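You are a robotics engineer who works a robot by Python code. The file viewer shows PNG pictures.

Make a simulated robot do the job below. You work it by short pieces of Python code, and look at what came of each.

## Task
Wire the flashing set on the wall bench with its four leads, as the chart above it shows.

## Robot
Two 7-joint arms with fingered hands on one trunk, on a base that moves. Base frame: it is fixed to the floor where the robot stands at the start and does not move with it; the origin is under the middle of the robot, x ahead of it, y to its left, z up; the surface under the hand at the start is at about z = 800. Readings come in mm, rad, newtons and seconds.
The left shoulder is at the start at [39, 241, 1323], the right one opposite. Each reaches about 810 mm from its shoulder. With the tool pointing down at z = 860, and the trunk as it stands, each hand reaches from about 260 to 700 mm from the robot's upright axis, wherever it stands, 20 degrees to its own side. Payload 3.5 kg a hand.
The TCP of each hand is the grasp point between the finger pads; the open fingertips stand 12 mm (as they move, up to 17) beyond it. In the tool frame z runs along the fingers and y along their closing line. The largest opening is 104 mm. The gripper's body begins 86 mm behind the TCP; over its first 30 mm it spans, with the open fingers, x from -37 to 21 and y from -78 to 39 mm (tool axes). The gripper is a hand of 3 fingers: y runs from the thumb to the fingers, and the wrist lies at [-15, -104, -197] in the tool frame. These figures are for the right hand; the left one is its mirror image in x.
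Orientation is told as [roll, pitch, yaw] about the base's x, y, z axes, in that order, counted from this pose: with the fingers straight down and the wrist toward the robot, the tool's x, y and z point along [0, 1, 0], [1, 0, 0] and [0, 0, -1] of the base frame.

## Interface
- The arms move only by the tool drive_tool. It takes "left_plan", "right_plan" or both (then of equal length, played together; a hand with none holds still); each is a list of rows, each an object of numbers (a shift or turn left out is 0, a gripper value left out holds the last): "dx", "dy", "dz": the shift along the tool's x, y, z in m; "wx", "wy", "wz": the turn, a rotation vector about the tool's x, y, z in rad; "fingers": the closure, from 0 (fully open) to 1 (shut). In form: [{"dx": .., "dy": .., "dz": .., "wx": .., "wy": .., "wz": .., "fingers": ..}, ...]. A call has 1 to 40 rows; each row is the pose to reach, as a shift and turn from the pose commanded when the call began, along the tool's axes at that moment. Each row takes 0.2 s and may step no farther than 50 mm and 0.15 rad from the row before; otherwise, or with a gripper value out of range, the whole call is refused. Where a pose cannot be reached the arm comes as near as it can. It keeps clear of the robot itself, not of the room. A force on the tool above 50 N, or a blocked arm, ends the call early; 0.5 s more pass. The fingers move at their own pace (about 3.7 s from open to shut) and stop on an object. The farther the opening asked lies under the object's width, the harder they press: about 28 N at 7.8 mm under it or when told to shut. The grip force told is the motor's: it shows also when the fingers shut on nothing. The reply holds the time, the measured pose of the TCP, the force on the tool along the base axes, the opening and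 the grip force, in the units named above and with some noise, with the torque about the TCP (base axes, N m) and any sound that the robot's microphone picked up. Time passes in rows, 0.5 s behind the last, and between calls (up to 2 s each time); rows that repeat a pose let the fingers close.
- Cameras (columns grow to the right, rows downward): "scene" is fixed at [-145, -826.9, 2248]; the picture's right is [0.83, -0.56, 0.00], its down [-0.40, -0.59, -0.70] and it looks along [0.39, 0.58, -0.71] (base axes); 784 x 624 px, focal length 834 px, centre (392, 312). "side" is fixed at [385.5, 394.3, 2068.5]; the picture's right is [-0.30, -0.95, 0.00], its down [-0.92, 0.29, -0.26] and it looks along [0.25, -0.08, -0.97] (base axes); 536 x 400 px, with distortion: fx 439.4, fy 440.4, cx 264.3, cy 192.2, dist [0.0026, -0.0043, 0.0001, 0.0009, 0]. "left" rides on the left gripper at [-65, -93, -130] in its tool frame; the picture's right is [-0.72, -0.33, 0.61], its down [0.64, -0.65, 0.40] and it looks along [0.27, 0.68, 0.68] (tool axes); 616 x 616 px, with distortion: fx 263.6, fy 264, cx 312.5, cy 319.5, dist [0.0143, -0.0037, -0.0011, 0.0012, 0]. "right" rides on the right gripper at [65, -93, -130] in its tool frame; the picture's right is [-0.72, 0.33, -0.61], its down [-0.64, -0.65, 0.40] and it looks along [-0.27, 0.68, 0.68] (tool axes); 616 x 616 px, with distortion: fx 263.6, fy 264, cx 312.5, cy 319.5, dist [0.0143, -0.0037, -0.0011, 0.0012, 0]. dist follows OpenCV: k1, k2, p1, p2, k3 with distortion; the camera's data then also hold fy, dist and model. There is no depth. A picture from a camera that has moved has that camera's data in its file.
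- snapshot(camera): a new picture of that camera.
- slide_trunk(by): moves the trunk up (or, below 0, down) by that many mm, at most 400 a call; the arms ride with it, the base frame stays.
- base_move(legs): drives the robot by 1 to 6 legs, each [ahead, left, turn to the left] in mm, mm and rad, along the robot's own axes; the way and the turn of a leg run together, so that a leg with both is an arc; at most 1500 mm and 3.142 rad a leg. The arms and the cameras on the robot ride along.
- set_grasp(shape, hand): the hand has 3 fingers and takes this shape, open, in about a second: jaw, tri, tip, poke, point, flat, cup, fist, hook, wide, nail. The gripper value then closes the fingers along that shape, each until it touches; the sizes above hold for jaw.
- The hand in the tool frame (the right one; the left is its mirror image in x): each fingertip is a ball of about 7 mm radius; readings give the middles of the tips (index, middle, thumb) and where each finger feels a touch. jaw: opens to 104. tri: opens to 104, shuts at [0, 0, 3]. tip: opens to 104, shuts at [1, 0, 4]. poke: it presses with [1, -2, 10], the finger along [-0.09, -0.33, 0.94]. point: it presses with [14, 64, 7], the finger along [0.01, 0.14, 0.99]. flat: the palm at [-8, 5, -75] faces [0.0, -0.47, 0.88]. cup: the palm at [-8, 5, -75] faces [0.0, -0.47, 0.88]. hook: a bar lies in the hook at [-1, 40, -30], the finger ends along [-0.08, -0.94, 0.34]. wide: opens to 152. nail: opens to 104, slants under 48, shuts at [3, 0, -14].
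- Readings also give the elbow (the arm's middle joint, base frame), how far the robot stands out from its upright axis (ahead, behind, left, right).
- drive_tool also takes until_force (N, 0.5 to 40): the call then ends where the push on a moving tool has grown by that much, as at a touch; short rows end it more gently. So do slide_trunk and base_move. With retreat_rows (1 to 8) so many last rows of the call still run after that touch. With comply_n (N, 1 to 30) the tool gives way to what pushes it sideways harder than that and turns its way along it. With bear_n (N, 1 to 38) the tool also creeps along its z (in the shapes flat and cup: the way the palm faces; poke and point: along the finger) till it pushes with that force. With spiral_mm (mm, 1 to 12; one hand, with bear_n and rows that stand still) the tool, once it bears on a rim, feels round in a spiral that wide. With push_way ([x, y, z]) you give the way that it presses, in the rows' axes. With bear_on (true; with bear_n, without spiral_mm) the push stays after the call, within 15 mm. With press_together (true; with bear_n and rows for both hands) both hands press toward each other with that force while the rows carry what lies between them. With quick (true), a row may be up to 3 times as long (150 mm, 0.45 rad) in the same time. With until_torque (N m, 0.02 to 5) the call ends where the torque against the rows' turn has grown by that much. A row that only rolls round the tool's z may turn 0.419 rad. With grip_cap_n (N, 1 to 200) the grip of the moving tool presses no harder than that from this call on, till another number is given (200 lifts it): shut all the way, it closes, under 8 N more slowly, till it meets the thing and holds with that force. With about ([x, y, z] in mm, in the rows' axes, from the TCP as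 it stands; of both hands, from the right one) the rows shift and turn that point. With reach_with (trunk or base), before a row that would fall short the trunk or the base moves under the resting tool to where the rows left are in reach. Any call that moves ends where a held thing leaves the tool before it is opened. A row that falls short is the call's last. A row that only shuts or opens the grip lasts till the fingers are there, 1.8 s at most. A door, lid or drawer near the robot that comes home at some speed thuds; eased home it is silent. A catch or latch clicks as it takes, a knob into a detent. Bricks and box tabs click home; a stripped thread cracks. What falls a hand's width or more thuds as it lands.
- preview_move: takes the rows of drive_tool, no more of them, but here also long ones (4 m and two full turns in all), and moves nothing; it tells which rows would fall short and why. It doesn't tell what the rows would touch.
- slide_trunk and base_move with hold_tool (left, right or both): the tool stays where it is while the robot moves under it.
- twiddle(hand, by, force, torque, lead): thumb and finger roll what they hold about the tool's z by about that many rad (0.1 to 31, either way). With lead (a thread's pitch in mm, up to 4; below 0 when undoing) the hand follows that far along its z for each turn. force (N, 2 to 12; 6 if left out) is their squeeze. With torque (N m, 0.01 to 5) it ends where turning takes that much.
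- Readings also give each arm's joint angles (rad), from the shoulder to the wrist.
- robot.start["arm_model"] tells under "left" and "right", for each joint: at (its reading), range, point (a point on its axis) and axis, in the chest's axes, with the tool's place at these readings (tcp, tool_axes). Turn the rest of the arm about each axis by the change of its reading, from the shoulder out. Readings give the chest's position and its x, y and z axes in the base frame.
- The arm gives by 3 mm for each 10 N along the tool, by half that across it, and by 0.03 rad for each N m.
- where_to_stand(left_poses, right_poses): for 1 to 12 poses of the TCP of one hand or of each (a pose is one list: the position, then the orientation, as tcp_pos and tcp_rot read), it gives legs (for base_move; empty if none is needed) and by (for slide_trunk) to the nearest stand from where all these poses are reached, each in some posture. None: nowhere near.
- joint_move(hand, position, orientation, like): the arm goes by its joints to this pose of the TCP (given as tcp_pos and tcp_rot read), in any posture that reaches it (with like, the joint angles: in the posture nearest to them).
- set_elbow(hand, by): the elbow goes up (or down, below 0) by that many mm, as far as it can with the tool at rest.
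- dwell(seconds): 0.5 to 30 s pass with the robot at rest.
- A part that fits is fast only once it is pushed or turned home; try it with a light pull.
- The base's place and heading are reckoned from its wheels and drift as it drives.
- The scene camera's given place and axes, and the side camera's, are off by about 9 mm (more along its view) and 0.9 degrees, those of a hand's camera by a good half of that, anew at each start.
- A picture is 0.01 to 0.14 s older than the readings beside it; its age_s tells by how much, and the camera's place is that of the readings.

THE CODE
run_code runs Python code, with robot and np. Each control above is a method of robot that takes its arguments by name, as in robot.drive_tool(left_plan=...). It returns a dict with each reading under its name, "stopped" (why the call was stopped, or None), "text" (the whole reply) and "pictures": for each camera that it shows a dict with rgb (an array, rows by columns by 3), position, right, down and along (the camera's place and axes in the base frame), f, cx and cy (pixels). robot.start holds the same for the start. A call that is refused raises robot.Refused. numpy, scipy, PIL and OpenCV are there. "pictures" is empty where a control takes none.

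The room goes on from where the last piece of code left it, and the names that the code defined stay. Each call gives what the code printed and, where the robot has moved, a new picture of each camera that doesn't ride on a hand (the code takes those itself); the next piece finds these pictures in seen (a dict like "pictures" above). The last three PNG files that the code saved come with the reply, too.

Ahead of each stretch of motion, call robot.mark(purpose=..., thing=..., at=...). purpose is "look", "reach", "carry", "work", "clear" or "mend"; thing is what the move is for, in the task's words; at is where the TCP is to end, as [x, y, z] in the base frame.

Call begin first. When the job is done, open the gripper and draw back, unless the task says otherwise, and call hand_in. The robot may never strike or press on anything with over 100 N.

Request:
begin()

```text
The code runs in /workdir/runs/start0.
time: 0.0
left_tcp_pos: [339.0, 230.0, 962.2]
left_tcp_rot: [-0.001, 0.0, 0.0]
left_contact_force: [0.3, 0.4, -0.4]
left_ft_torque: [0.04, 0.05, 0.01]
left_width: 103.3
left_gripper_force: 0.0
left_shape: jaw
left_fingertips: [[-6.0, 57.4, 2.6], [11.4, 57.8, 3.9], [0.1, -59.6, 1.5]]
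left_joint angles: [-0.173, 0.382, -0.175, 2.433, 0.105, -1.506, 0.4]
left_elbow: [5.4, 350.0, 1042.2]
right_tcp_pos: [388.0, -132.1, 1052.5]
right_tcp_rot: [0.0, 0.0, 0.001]
right_contact_force: [0.3, -0.4, 0.4]
right_ft_torque: [0.0, 0.0, 0.0]
right_width: 103.8
right_gripper_force: 0.1
right_shape: jaw
right_fingertips: [[6.1, 58.0, 2.7], [-11.3, 59.0, 3.9], [0.0, -59.3, 1.8]]
right_joint angles: [0.318, 0.129, -0.468, 2.375, -0.065, -1.977, 0.454]
right_elbow: [140.4, -265.2, 1039.5]
trunk travel left (down, up): [-419.0, 336.0]
robot x, y, heading: [0.6, 1.8, -0.002]
stands out: [463.0, 240.0, 412.0, 334.0]
chest position: [18.6, 0.3, 1323.9]
chest axes: [[0.9986, 0.0, -0.0524], [0.0, 1.0, 0.0], [0.0524, 0.0, 0.9986]]
at 0 s; pictures: scene, side
```

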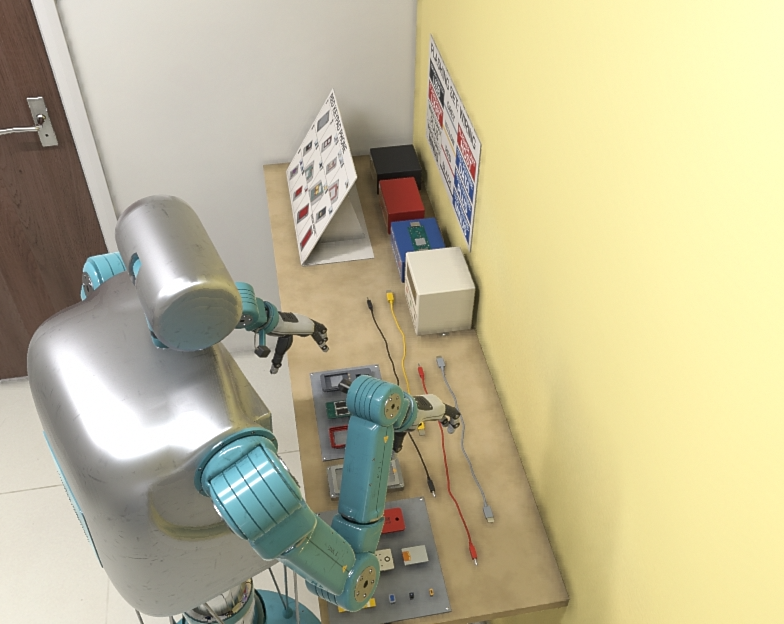

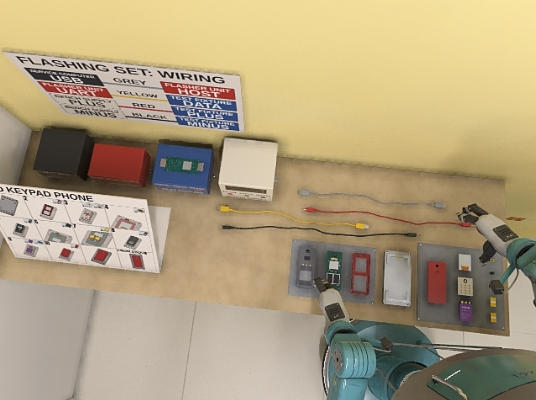

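```python
from PIL import Image
import cv2, os
print(robot.start.keys())
P=robot.start['pictures']
for k,v in P.items():
    print(k,{a:(b if a!='rgb' else b.shape) for a,b in v.items()})
def save(p,name,box=None,s=1):
    im=Image.fromarray(p['rgb'] if isinstance(p,dict) else p)
    if box: im=im.crop(box)
    if s!=1: im=im.resize((int(im.width*s),int(im.height*s)),Image.LANCZOS)
    im.save(name)
save(P['side'],'a.png',(0,30,300,230),4)
L=robot.snapshot(camera='left');print(L.keys())
R=robot.snapshot(camera='right')
save(L['pictures']['left'],'b.png',None,1.5)
save(R['pictures']['right'],'c.png',None,1.5)
print(robot.start['arm_model'])
print(os.getcwd())
```

```text
dict_keys(['stopped', 'text', 'time', 'left_tcp_pos', 'left_tcp_rot', 'left_contact_force', 'left_ft_torque', 'left_width', 'left_gripper_force', 'left_shape', 'left_fingertips', 'left_joint angles', 'left_elbow', 'right_tcp_pos', 'right_tcp_rot', 'right_contact_force', 'right_ft_torque', 'right_width', 'right_gripper_force', 'right_shape', 'right_fingertips', 'right_joint angles', 'right_elbow', 'trunk travel left (down, up)', 'robot x, y, heading', 'stands out', 'chest position', 'chest axes', 'pictures', 'arm_model'])
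scene {'position': array([-145. , -826.9, 2248. ]), 'right': array([ 0.83  , -0.5577,  0.    ]), 'down': array([-0.396 , -0.5894, -0.7041]), 'along': array([ 0.3927,  0.5844, -0.7101]), 'f': 833.9, 'cx': 392.0, 'cy': 312.0, 'age_s': 0.078, 'rgb': (624, 784, 3)}
right {'position': array([ 295.3,  -68.5, 1181.2]), 'right': array([ 0.3267, -0.7188,  0.6136]), 'down': array([-0.6519, -0.6415, -0.4044]), 'along': array([ 0.6843, -0.2679, -0.6782]), 'f': 263.6, 'cx': 312.5, 'cy': 319.5, 'fy': 264.0, 'dist': array([ 0.0143, -0.0037, -0.0011,  0.0012,  0.    ]), 'model': 'radial', 'age_s': 0.104, 'rgb': (616, 616, 3)}
left {'position': array([ 247.3,  163.9, 1091.3]), 'right': array([-0.3268, -0.7188, -0.6136]), 'down': array([-0.6524,  0.6413, -0.4037]), 'along': array([ 0.6838,  0.2684, -0.6786]), 'f': 263.6, 'cx': 312.5, 'cy': 319.5, 'fy': 264.0, 'dist': array([ 0.0143, -0.0037, -0.0011,  0.0012,  0.    ]), 'model': 'radial', 'age_s': 0.107, 'rgb': (616, 616, 3)}
side {'position': array([ 385.5,  394.3, 2068.5]), 'right': array([-0.3032, -0.9529,  0.    ]), 'down': array([-0.9202,  0.2928, -0.2599]), 'along': array([ 0.2476, -0.0788, -0.9656]), 'f': 439.4, 'cx': 264.3, 'cy': 192.2, 'fy': 440.4, 'dist': array([ 0.0026, -0.0043,  0.0001,  0.0009,  0.    ]), 'model': 'radial', 'age_s': 0.089, 'rgb': (400, 536, 3)}
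dict_keys(['stopped', 'text', 'taken', 'pictures'])
{'left': {'at': [-0.17279, 0.38258, -0.17401, 2.43247, 0.10472, -1.50657, 0.39916], 'range': [[-1.15192, 2.96706], [-0.40143, 2.56563], [-2.56563, 2.56563], [0.03491, 2.51327], [-2.86234, 2.86234], [-2.00713, 2.00713], [-3.00197, 3.00197]], 'point': [[20.0, 173.5, 0.0], [20.0, 240.5, 0.0], [5.6, 274.3, -82.7], [-0.5, 348.5, -282.3], [83.8, 317.4, -256.2], [224.9, 244.0, -153.6], [260.3, 244.0, -195.8]], 'axis': [[0.0, -1.0, 0.0], [0.9851, 0.0, -0.1719], [0.1595, -0.3732, 0.9139], [-0.2338, -0.9137, -0.3324], [-0.7456, 0.3879, -0.5419], [-0.2978, -0.9214, -0.2498], [-0.6428, 0.0, 0.7661]], 'slides': [False, False, False, False, False, False, False], 'tcp': [339.6, 228.9, -345.2], 'tool_axes': [[0.0001, 1.0, 0.0001], [0.9986, -0.0001, 0.0523], [0.0523, 0.0001, -0.9986]]}, 'right': {'at': [0.318, 0.1295, -0.46827, 2.37452, -0.06528, -1.97746, 0.45448], 'range': [[-1.15192, 2.96706], [-0.40143, 2.56563], [-2.56563, 2.56563], [0.03491, 2.51327], [-2.86234, 2.86234], [-2.00713, 2.00713], [-3.00197, 3.00197]], 'point': [[20.0, -173.5, 0.0], [20.0, -240.5, 0.0], [48.1, -252.2, -85.2], [138.4, -266.6, -277.7], [196.1, -224.0, -217.6], [267.6, -147.6, -59.8], [303.0, -147.5, -102.0]], 'axis': [[0.0, -1.0, 0.0], [-0.9499, 0.0, -0.3126], [0.31, -0.1292, -0.9419], [0.3927, -0.8849, 0.2506], [0.3777, 0.4036, 0.8333], [0.3371, -0.8982, 0.2822], [0.6426, 0.0004, -0.7662]], 'slides': [False, False, False, False, False, False, False], 'tcp': [382.2, -132.4, -251.4], 'tool_axes': [[-0.0008, 1.0, -0.0001], [0.9986, 0.0008, 0.0521], [0.0521, -0.0001, -0.9986]]}}
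/workdir/runs/start0
at 0 s; pictures: a.png, b.png, c.png
```

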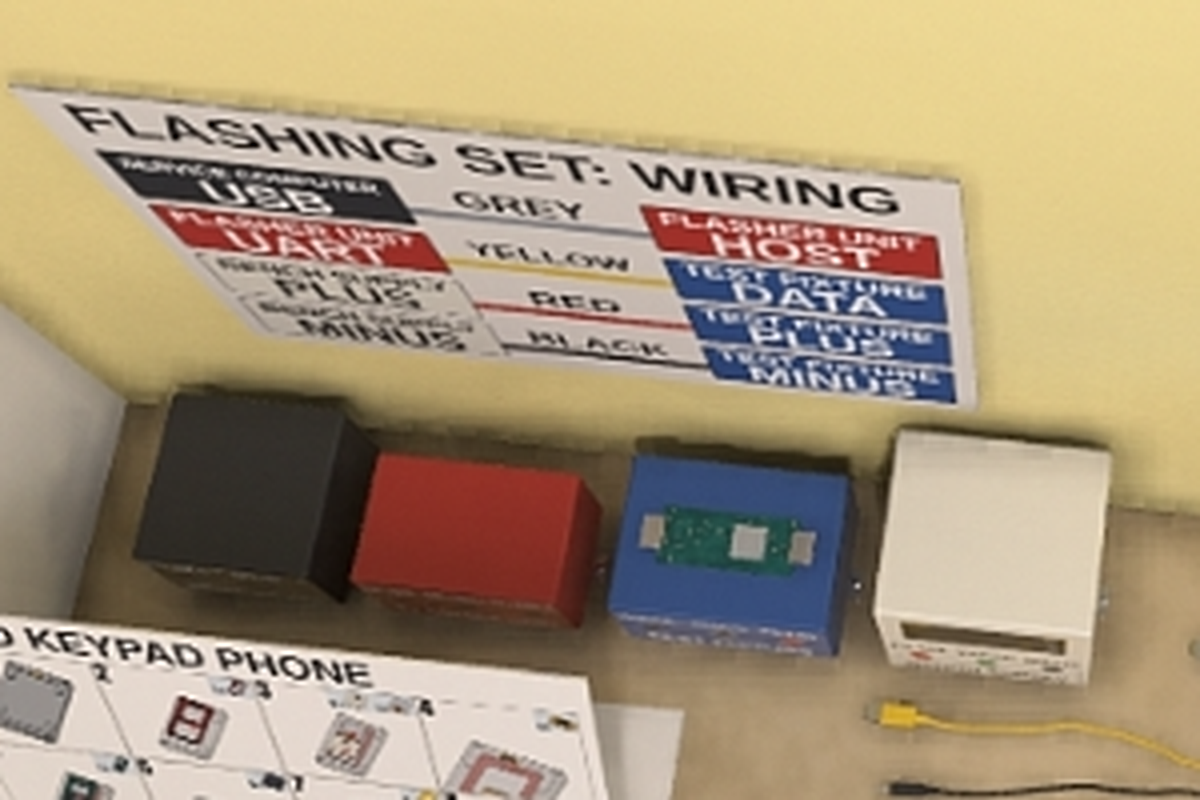

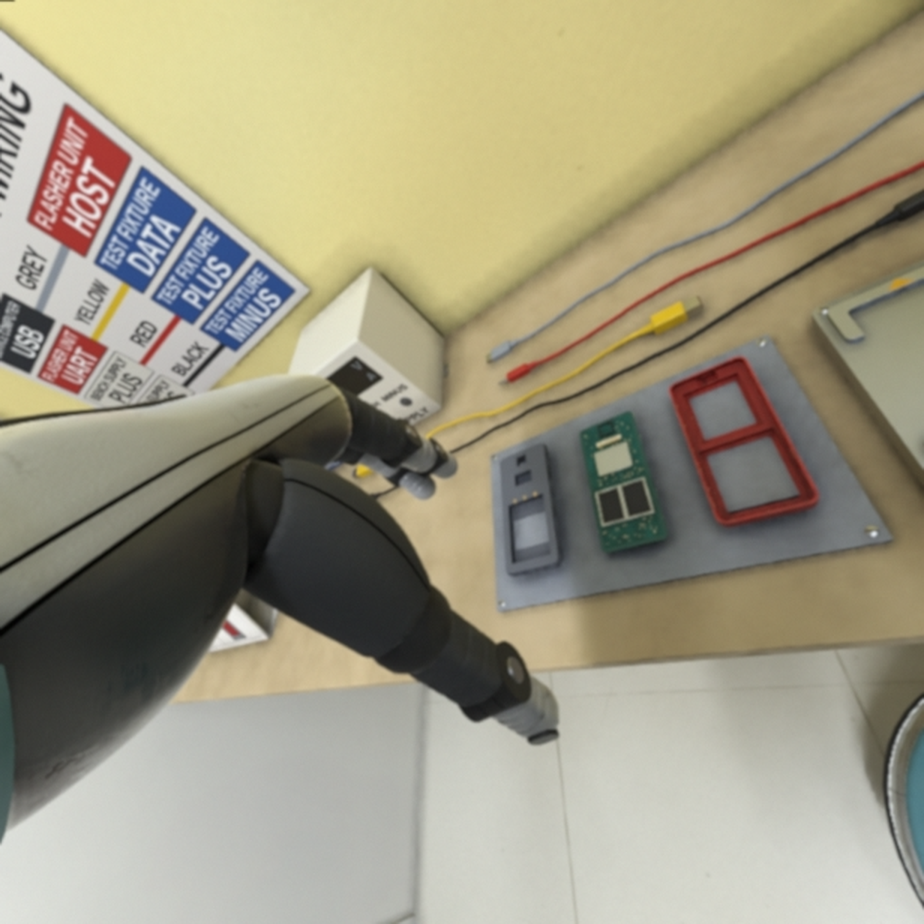

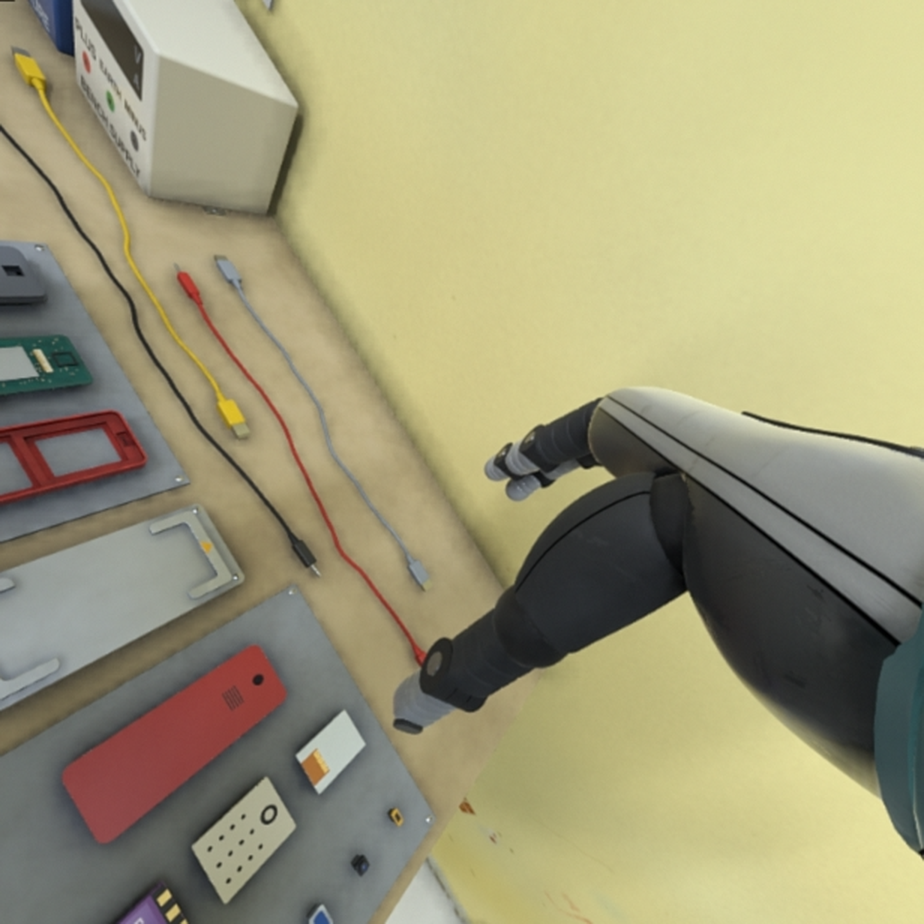

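```python
import numpy as np
np.set_printoptions(precision=3,suppress=True,linewidth=160)
def Kmat(c): return np.array([[c['f'],0,c['cx']],[0,c.get('fy',c['f']),c['cy']],[0,0,1.]])
def Rcam(c):
    R=np.array([c['right'],c['down'],c['along']],float)
    u,s,vt=np.linalg.svd(R); return u@vt
def ray(c,uv):
    uv=np.array(uv,float).reshape(-1,1,2)
    d=np.array(c.get('dist',np.zeros(5)),float)
    n=cv2.undistortPoints(uv,Kmat(c),d).reshape(-1,2)
    v=np.c_[n,np.ones(len(n))]@Rcam(c)
    v/=np.linalg.norm(v,axis=1)[:,None]
    return v.squeeze()
def proj(c,X):
    X=np.array(X,float).reshape(-1,3)
    Xc=(X-np.array(c['position']))@Rcam(c).T
    d=np.array(c.get('dist',np.zeros(5)),float)
    x=Xc[:,0]/Xc[:,2];y=Xc[:,1]/Xc[:,2];r2=x*x+y*y
    k=1+d[0]*r2+d[1]*r2**2+d[4]*r2**3
    xd=x*k+2*d[2]*x*y+d[3]*(r2+2*x*x); yd=y*k+d[2]*(r2+2*y*y)+2*d[3]*x*y
    uv=np.c_[c['f']*xd+c['cx'],c.get('fy',c['f'])*yd+c['cy']]
    uv[(Xc[:,2]<=0)|(r2>5)]=-1e4
    return uv.squeeze()
def onz(c,uv,z):
    v=np.atleast_2d(ray(c,uv));p=np.array(c['position'],float)
    return (p+v*((z-p[2])/v[:,2])[:,None]).squeeze()
def tri(*obs):
    A=np.zeros((3,3));b=np.zeros(3)
    for c,uv in obs:
        v=ray(c,uv);M=np.eye(3)-np.outer(v,v);A+=M;b+=M@np.array(c['position'])
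    X=np.linalg.solve(A,b)
    return X,[float(np.linalg.norm(np.cross(X-c['position'],ray(c,uv)))) for c,uv in obs]
P0=dict(P); P0['left']=L['pictures']['left'];P0['right']=R['pictures']['right']
def zoom(p,box,s,name,grid=10):
    rgb=p['rgb'] if isinstance(p,dict) else p
    x0,y0,x1,y1=box
    im=np.array(Image.fromarray(rgb).crop(box).resize(((x1-x0)*s,(y1-y0)*s),Image.BICUBIC))
    if grid:
        for x in range((x0//grid+1)*grid,x1,grid):
            X=int((x-x0+.5)*s);cv2.line(im,(X,0),(X,8),(255,0,255),1);cv2.putText(im,str(x),(X-12,20),0,0.35,(255,0,255),1)
            for y in range((y0//grid+1)*grid,y1,grid):
                cv2.circle(im,(X,int((y-y0+.5)*s)),1,(255,0,255),-1)
        for y in range((y0//grid+1)*grid,y1,grid):
            Y=int((y-y0+.5)*s);cv2.line(im,(0,Y),(8,Y),(255,0,255),1);cv2.putText(im,str(y),(10,Y+4),0,0.35,(255,0,255),1)
    if name: Image.fromarray(im).save(name)
    return im
def avgsnap(cam,n=8):
    ps=[robot.snapshot(camera=cam)['pictures'][cam] for _ in range(n)]
    p=dict(ps[-1]);p['rgb']=np.mean([q['rgb'].astype(float) for q in ps],0).round().astype(np.uint8)
    for k in ['position','right','down','along']: p[k]=np.mean([q[k] for q in ps],0)
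    return p
for k in ['scene','side','left','right']: P0[k]=avgsnap(k)
zoom(P0['scene'],(250,70,510,350),4,'a.png',20)
zoom(P0['side'],(0,110,300,310),5,'b.png',20)
zoom(P0['side'],(200,140,536,350),4,'c.png',20)
print(robot.snapshot(camera='side')['text'])
```

```text
taken
at 0 s; pictures: a.png, b.png, c.png
```

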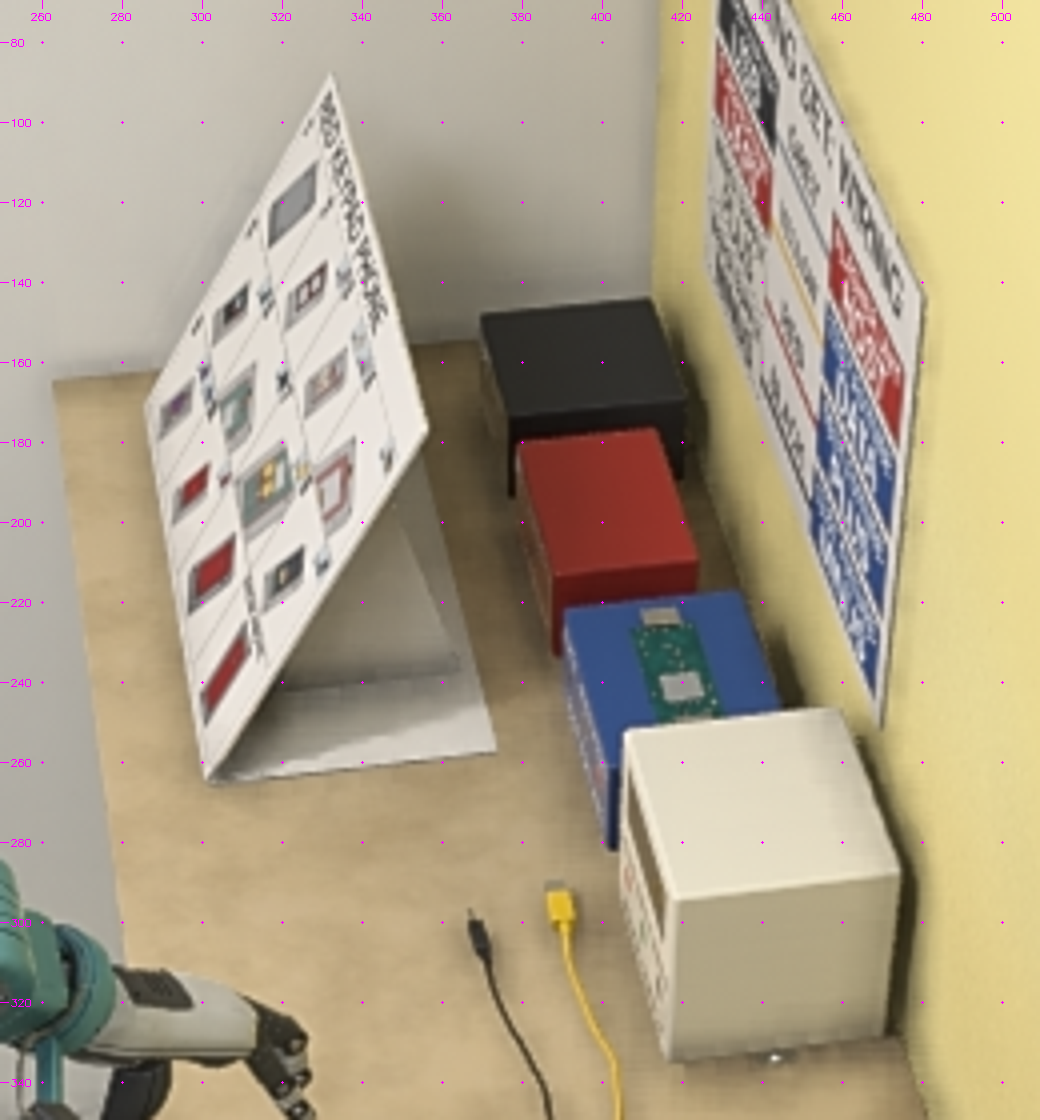

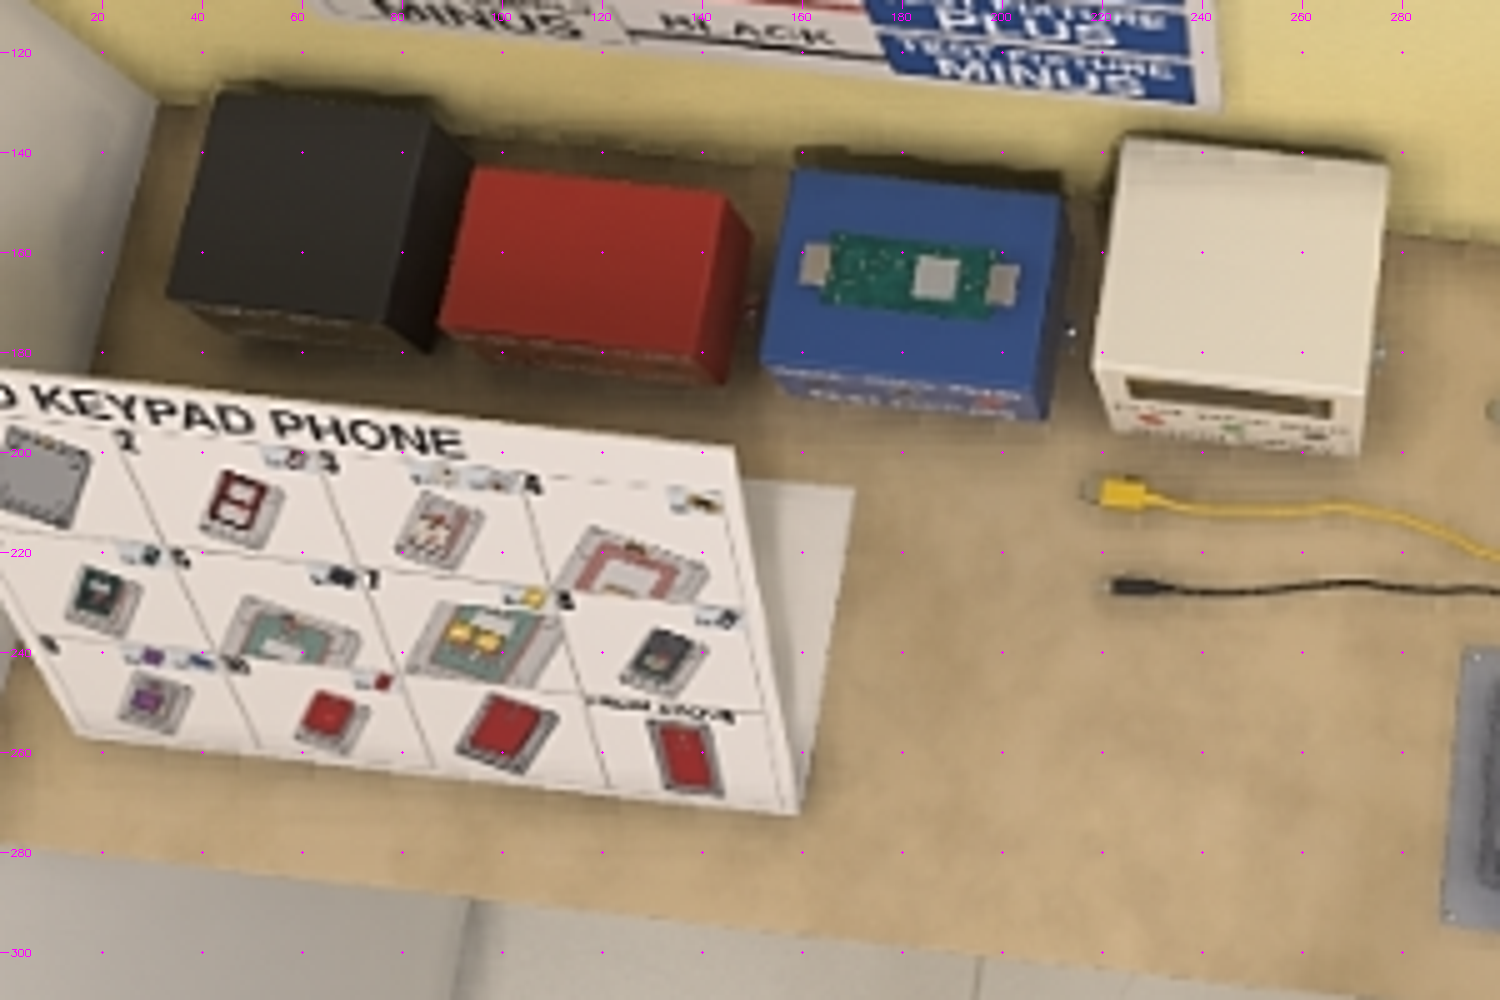

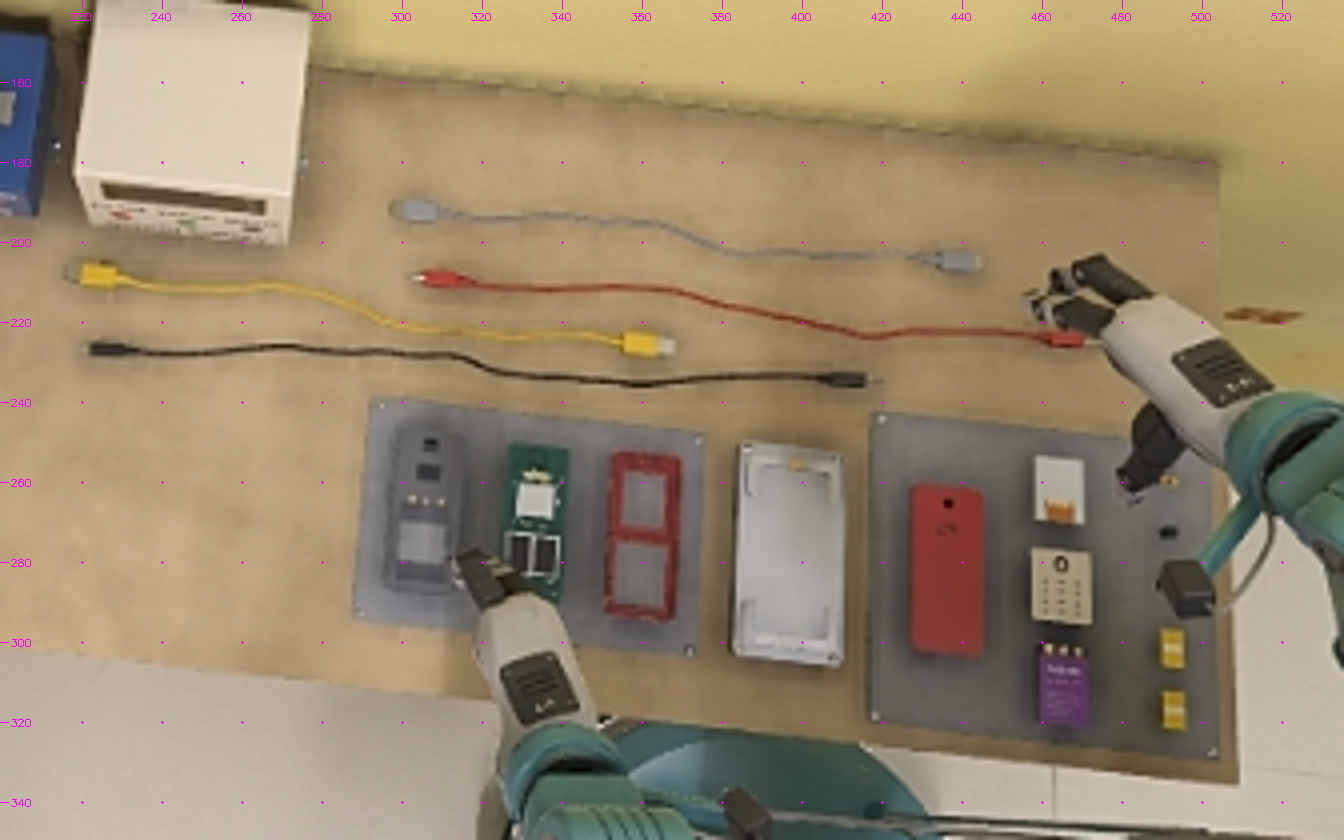

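```python
zoom(P0['right'],(0,0,240,240),5,'a.png',20)
zoom(P0['right'],(80,230,380,600),4,'b.png',20)
zoom(P0['left'],(180,110,616,450),3,'c.png',20)
```

```text
at 0 s; pictures: a.png, b.png, c.png
```

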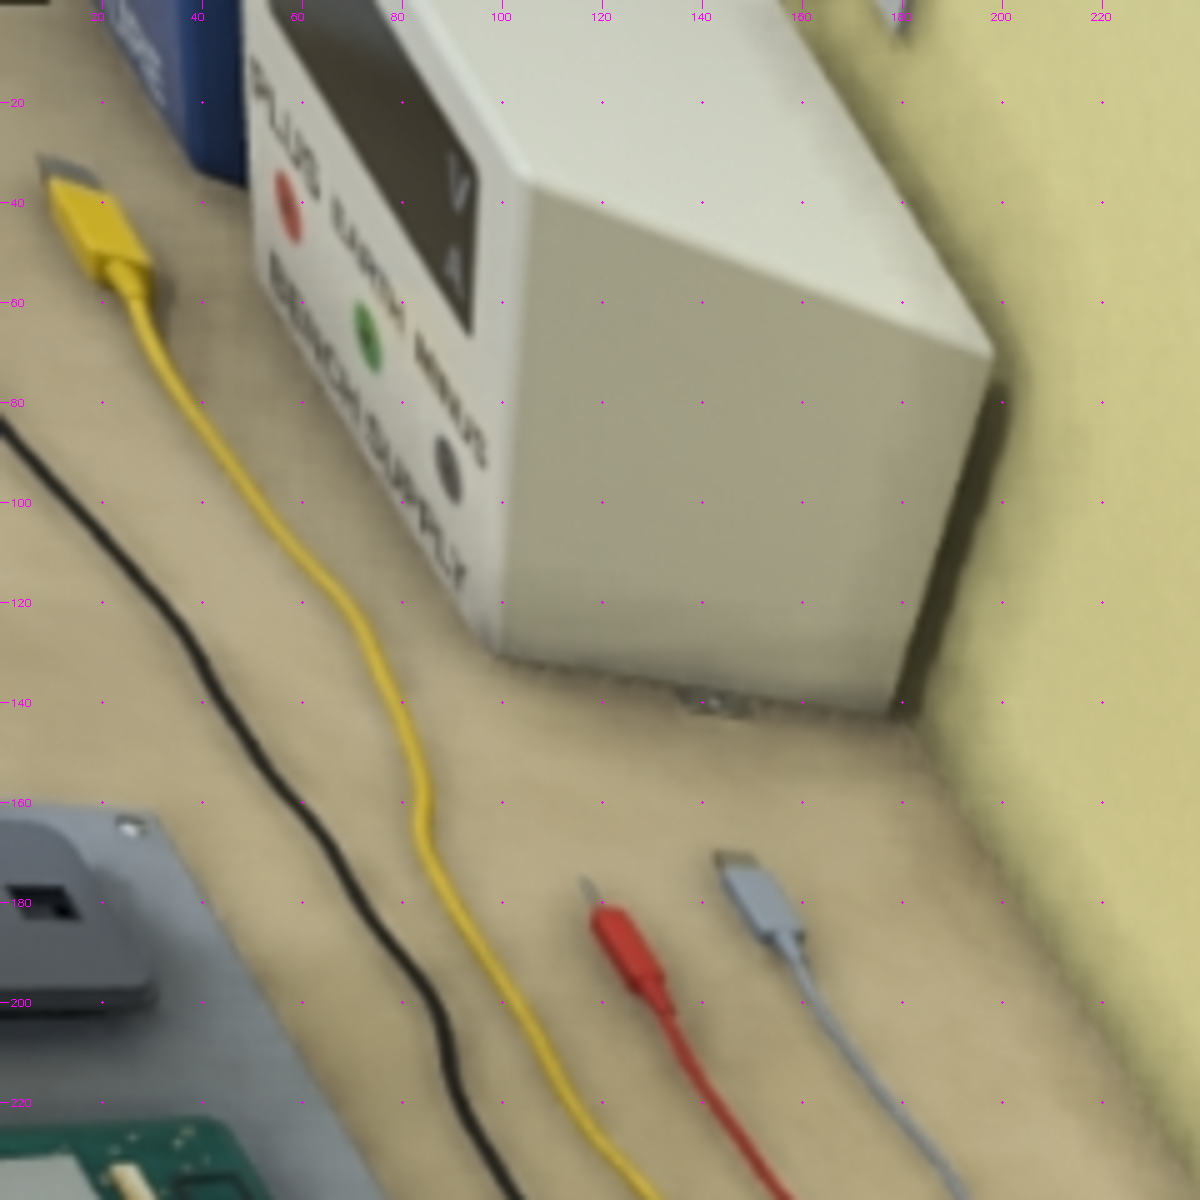

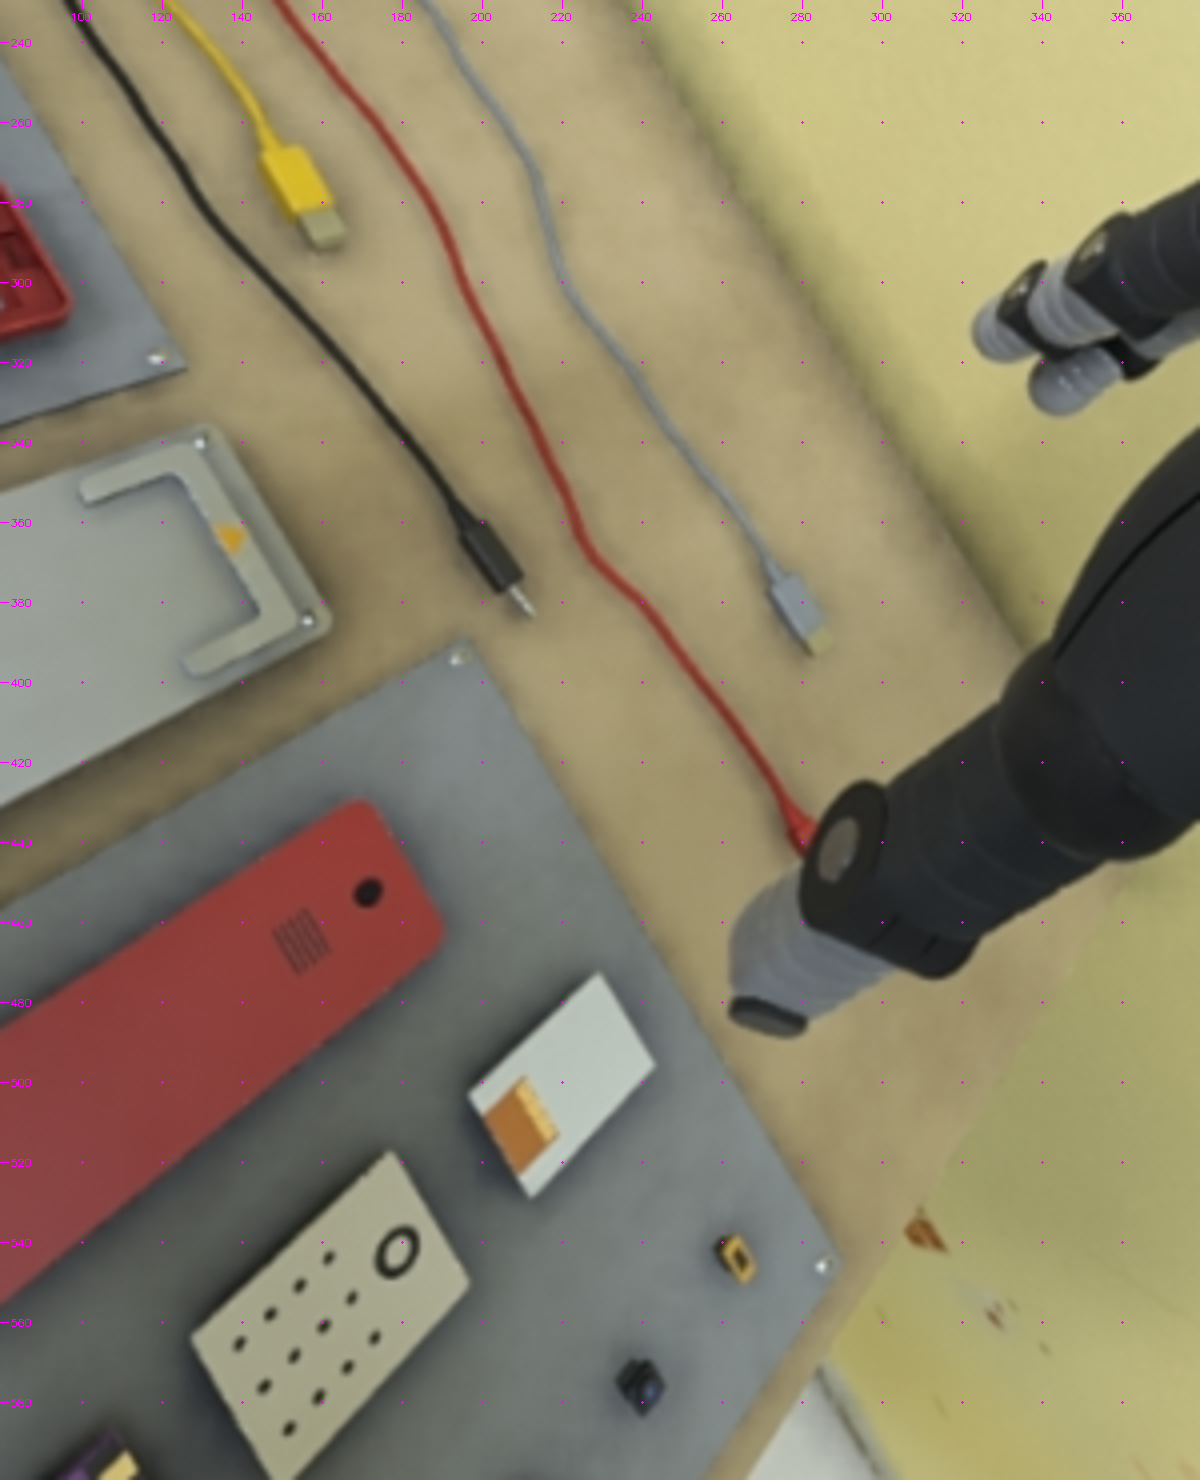

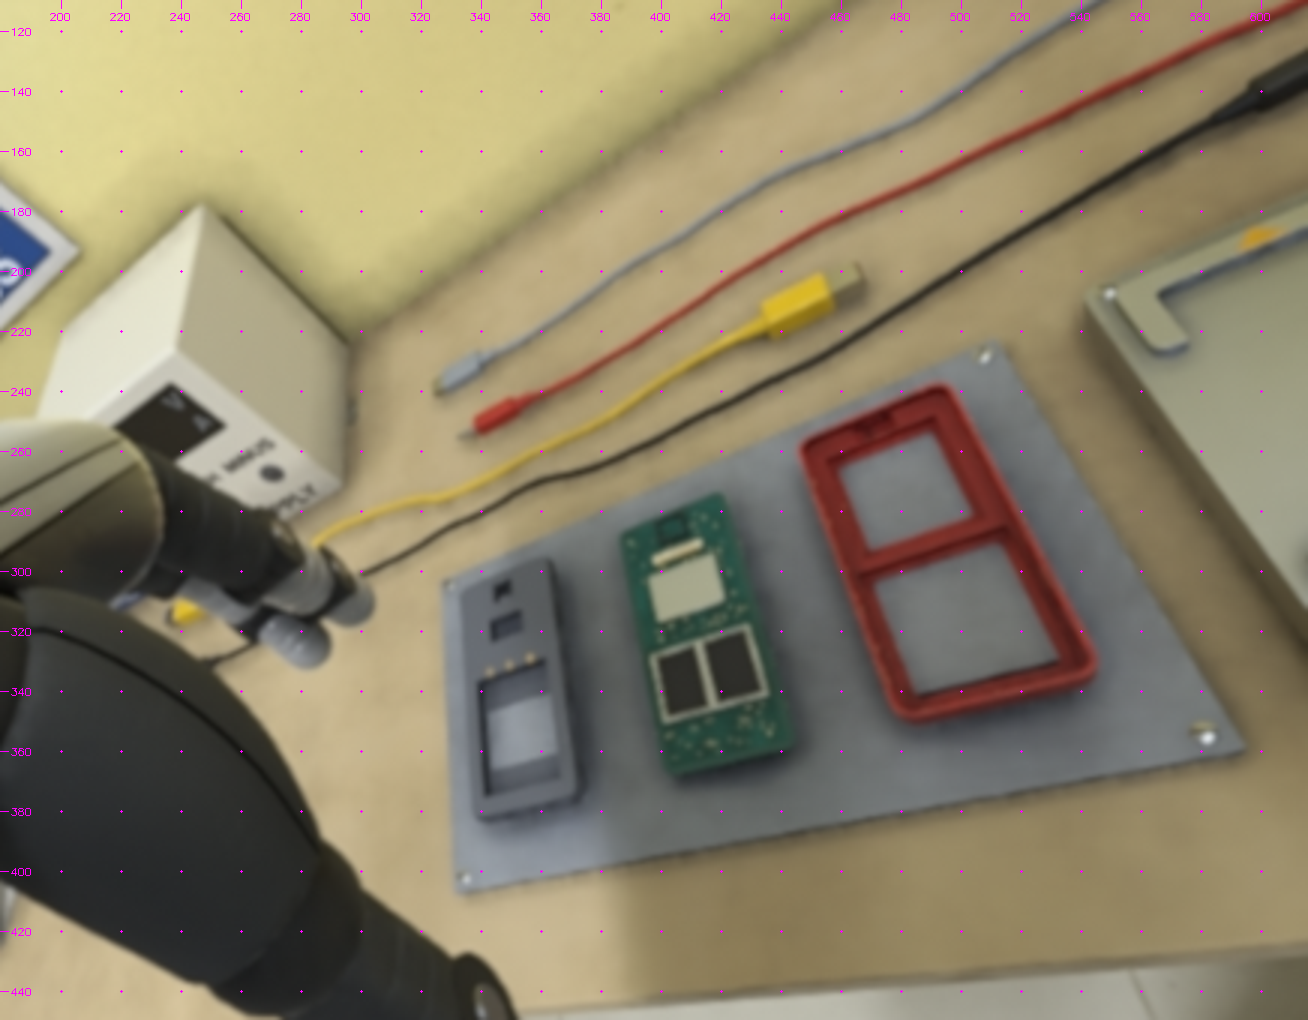

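```python
zoom(P0['scene'],(270,280,590,624),4,'a.png',20)
```

```text
at 0 s; pictures: a.png
```

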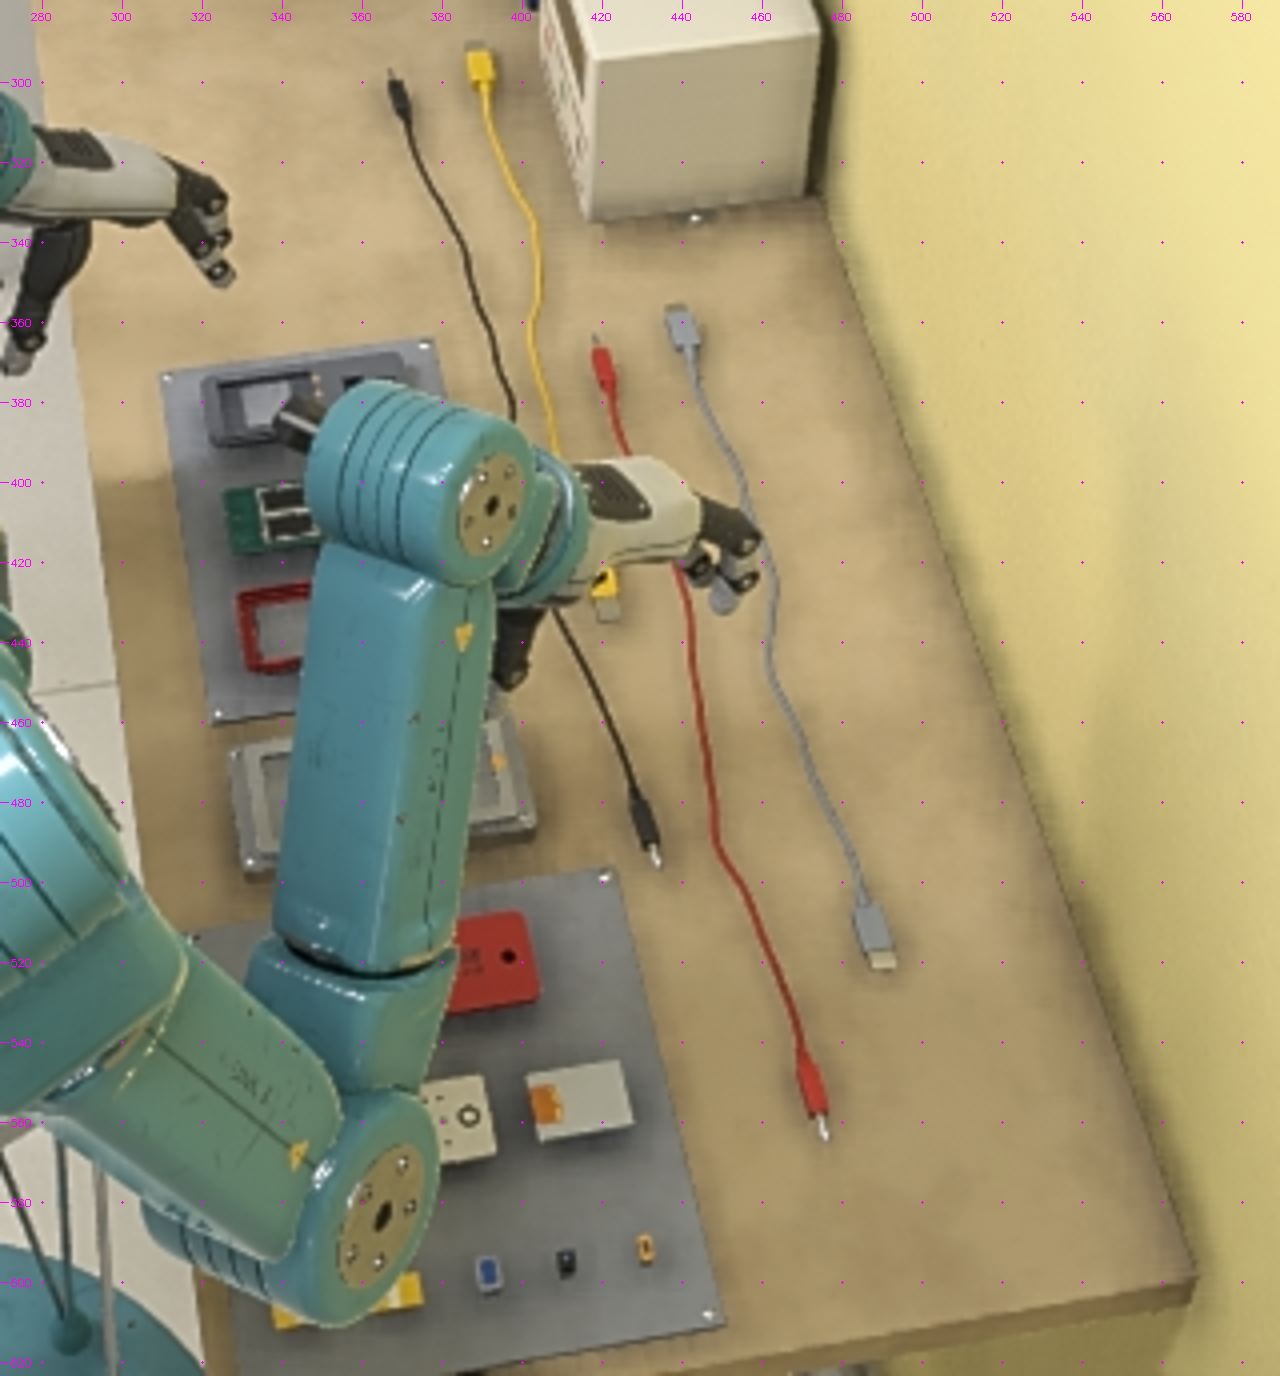

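```python
from scipy.optimize import least_squares
from scipy.spatial.transform import Rotation as Rot
def Z(x0,y0,s,d): return {k:(x0+v[0]/s-.5,y0+v[1]/s-.5) for k,v in d.items()}
obs={}
obs['scene']={**Z(250,70,4,dict(wtFL=(624,731),wtBL=(838,708),wtBR=(899,873),wtFR=(675,899),wbFR=(667,1060),wbBR=(886,1036),
 btFL=(564,609),btBL=(738,591),btFR=(611,766),bbFR=(610,850),rtFL=(519,445),rtBL=(656,429),rtBR=(698,560),rtFR=(555,574),rbFR=(556,655),
 ktFL=(481,315),ktBL=(650,298),ktBR=(686,399),ktFR=(510,418),kbFR=(511,496),sTR=(428,430),sBR=(207,779),sBL=(145,405),sbase=(496,750),cBR=(880,728))),
 **Z(270,280,4,dict(m1BL=(425,345),m1FL=(167,378),m1FR=(218,715),m2BL=(604,877),m2BR=(708,1315),m2FL=(195,937),hole=(508,956),wscrew=(695,217),benchBR=(1197,1275)))}
obs['side']={**Z(0,110,5,dict(wtBL=(1125,136),wtBR=(1389,165),wtFR=(1364,392),wtFL=(1092,362),wbFR=(1358,455),wbFL=(1114,430),
 btBL=(793,169),btFR=(1036,385),btFL=(760,358),bbFR=(1046,420),rtBL=(474,166),rtBR=(725,194),rtFR=(693,356),rtFL=(439,328),rbFR=(724,384),
 ktBL=(217,93),ktBR=(428,115),ktFR=(386,320),ktFL=(167,296),kbFR=(430,353),sTR=(734,447),sBR=(799,815),sBL=(77,735),sbase=(855,488),cBR=(1221,112))),
 **Z(200,140,4,dict(m1BL=(381,405),m1BR=(698,440),m1FR=(690,651),m1FL=(360,611),m2BL=(880,419),m2FL=(875,716),hole=(947,503),wscrew=(304,161),benchBR=(1220,165)))}
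obs['right']={**Z(0,0,5,dict(wtFR=(526,182),wtBR=(996,352),wbFR=(497,655),wbBR=(889,712),wbFL=(258,280),wscrew=(714,702),m1BL=(130,826),wMINUS=(448,470),bbFR=(196,170),cBR=(900,38))),
 **Z(80,230,4,dict(m1BR=(157,357),m2BL=(458,657),m2BR=(823,1266),hole=(368,892)))}
obs['left']=Z(180,110,3,dict(wtFR=(175,350),wtBR=(201,204),wbFR=(342,487),wbBR=(350,345),wMINUS=(272,473),m1BL=(451,585),m1BR=(986,355),m1FR=(1205,733),m1FL=(466,879),cBR=(81,251)))
def adj(c,p):
    c=dict(c);R=Rot.from_rotvec(p[3:]).apply(Rcam(c))
    c['right'],c['down'],c['along']=R;c['position']=np.array(c['position'])+p[:3];return c
cams=list(obs);names=sorted({n for o in obs.values() for n in o})
names=[n for n in names if sum(n in o for o in obs.values())>1]
X0=np.array([tri(*[(P0[c],obs[c][n]) for c in cams if n in obs[c]])[0] for n in names])
def res(x):
    r=[];X=x[24:].reshape(-1,3)
    for i,c in enumerate(cams):
        p=x[6*i:6*i+6];cc=adj(P0[c],p);k=1 if i<2 else .55
        r+=list(p[:3]/(6*k))+list(p[3:]/(0.01*k))
        for j,n in enumerate(names):
            if n in obs[c]: r+=list((proj(cc,X[j])-obs[c][n])/0.6)
    return np.array(r)
s=least_squares(res,np.r_[np.zeros(24),X0.ravel()],loss='soft_l1',x_scale='jac')
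print(s.cost,s.x[:24].reshape(4,6))
C0={c:adj(P0[c],s.x[6*i:6*i+6]) for i,c in enumerate(cams)}
PT=dict(zip(names,s.x[24:].reshape(-1,3)))
for n in names: print(n,PT[n].round(1))
```

```text
14.234618369058893 [[ 2.35  -0.461  0.966 -0.001 -0.004 -0.001]
 [-2.992 -3.291  2.476 -0.01   0.006  0.004]
 [-2.306  4.381  1.037  0.004  0.002 -0.001]
 [ 2.592 -1.865 -2.456 -0.002 -0.002 -0.001]]
bbFR [744.2 435.7 804.6]
benchBR [ 520.5 -428.3  803.9]
btBL [912.6 532.6 873.9]
btFL [805.9 577.4 876.8]
btFR [743.9 433.  878. ]
cBR [837.3 292.7 964.2]
hole [ 347.4 -124.8  818.6]
kbFR [892.8 775.1 806.9]
ktBL [1057.4  841.2  874.7]
ktBR [1008.9  727.5  872.5]
ktFL [942.3 889.4 876.1]
ktFR [891.9 774.2 875. ]
m1BL [534.3 236.  806.5]
m1BR [441.8  24.  805.5]
m1FL [399.7 296.4 805.7]
m1FR [307.2  83.3 805.2]
m2BL [ 417.7 -107.2  804.2]
m2BR [ 324.7 -319.6  804.2]
m2FL [229.1 -24.2 807. ]
rbFR [822.5 612.5 805.9]
rtBL [969.1 707.8 874.7]
rtBR [909.5 573.6 874. ]
rtFL [880.3 746.9 873.1]
rtFR [820.8 612.9 875. ]
sBL [ 727.5 1009.7  811.3]
sBR [562.9 629.8 810.2]
sTR [ 701.3  569.6 1065.2]
sbase [736.9 554.  805.8]
wMINUS [677.7 287.8 842. ]
wbBR [788.4 209.4 806.2]
wbFL [727.3 398.4 802.5]
wbFR [670.6 264.4 803.5]
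wscrew [725.6 232.6 804.1]
wtBL [848.9 346.  937.2]
wtBR [789.7 211.5 939.5]
wtFL [729.  398.8 938.6]
wtFR [670.9 264.1 937.2]
at 0 s; pictures: none, as the robot has not moved
```

```python
for a,b in [('m1BL','m2BR'),('m1FL','m1FR'),('ktFL','wtFR'),('sBL','sBR')]:
    d=PT[a]-PT[b];print(a,b,np.degrees(np.arctan2(d[0],d[1])))
TH=np.radians(-23.5)
RB=Rot.from_euler('z',TH).as_matrix()  # bench axes in base
def toB(X): return np.array(X,float)@RB
def frB(X): return np.array(X,float)@RB.T
for n in names: print(n,toB(PT[n]).round(1))
def ortho(c,z,u0,u1,v0,v1,s=1.,grid=50):
    us=np.arange(u1,u0,-1/s);vs=np.arange(v1,v0,-1/s)
    U,V=np.meshgrid(us,vs,indexing='ij')
    uv=proj(c,frB(np.c_[U.ravel(),V.ravel(),np.full(U.size,z)])).reshape(*U.shape,2).astype(np.float32)
    im=cv2.remap(c['rgb'],uv[...,0],uv[...,1],cv2.INTER_CUBIC)
    if grid:
        for u in range(int(np.ceil(u0/grid))*grid,int(u1),grid):
            y=int((u1-u)*s);cv2.putText(im,str(u),(2,y+4),0,0.35,(255,0,255),1)
            for v in range(int(np.ceil(v0/grid))*grid,int(v1),grid):
                cv2.circle(im,(int((v1-v)*s),y),1,(255,0,255),-1)
        for v in range(int(np.ceil(v0/grid))*grid,int(v1),grid): cv2.putText(im,str(v),(int((v1-v)*s)-10,10),0,0.35,(255,0,255),1)
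    return im
Image.fromarray(np.vstack([ortho(C0[k],810,330,680,-250,720,1.5) for k in ['side','scene']])).save('a.png')
Image.fromarray(np.vstack([ortho(C0[k],810,330,680,-250,720,1.5) for k in ['left','right']])).save('b.png')
print(toB(onz(C0['scene'],(250+53/4,70+381/4),804)), toB(onz(C0['side'],(31,130),804)),toB(onz(C0['side'],(509,335),804)))
```

```text
m1BL m2BR 20.672093245511164
m1FL m1FR 23.462401525687024
ktFL wtFR 23.46065424123599
sBL sBR 23.43132638168023
bbFR [508.8 696.3 804.6]
benchBR [ 648.1 -185.3  803.9]
btBL [624.6 852.3 873.9]
btFL [508.8 850.9 876.8]
btFR [509.6 693.7 878. ]
cBR [651.1 602.3 964.2]
hole [368.3  24.1 818.6]
kbFR [ 509.6 1066.8  806.9]
ktBL [ 634.3 1193.   874.7]
ktBR [ 635.1 1069.4  872.5]
ktFL [ 509.5 1191.3  876.1]
ktFR [ 509.2 1065.7  875. ]
m1BL [395.9 429.5 806.5]
m1BR [395.6 198.2 805.5]
m1FL [248.4 431.2 805.7]
m1FR [248.5 198.9 805.2]
m2BL [425.8  68.2 804.2]
m2BR [ 425.2 -163.6  804.2]
m2FL [219.8  69.1 807. ]
rbFR [510.  889.7 805.9]
rtBL [ 606.5 1035.5  874.7]
rtBR [605.3 888.7 874. ]
rtFL [ 509.5 1035.9  873.1]
rtFR [508.3 889.4 875. ]
sBL [ 264.6 1216.   811.3]
sBR [265.1 802.  810.2]
sTR [ 416.   802.1 1065.2]
sbase [454.9 801.9 805.8]
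wMINUS [506.7 534.1 842. ]
wbBR [639.5 506.4 806.2]
wbFL [508.1 655.4 802.5]
wbFR [509.5 509.9 803.5]
wscrew [572.7 502.6 804.1]
wtBL [640.5 655.8 937.2]
wtBR [639.8 508.9 939.5]
wtFL [509.5 656.4 938.6]
wtFR [509.9 509.7 937.2]
[ 201.711 1265.593  804.   ] [ 649.776 1268.131  804.   ] [ 200.782 -182.251  804.   ]
at 0 s; pictures: a.png, b.png
```

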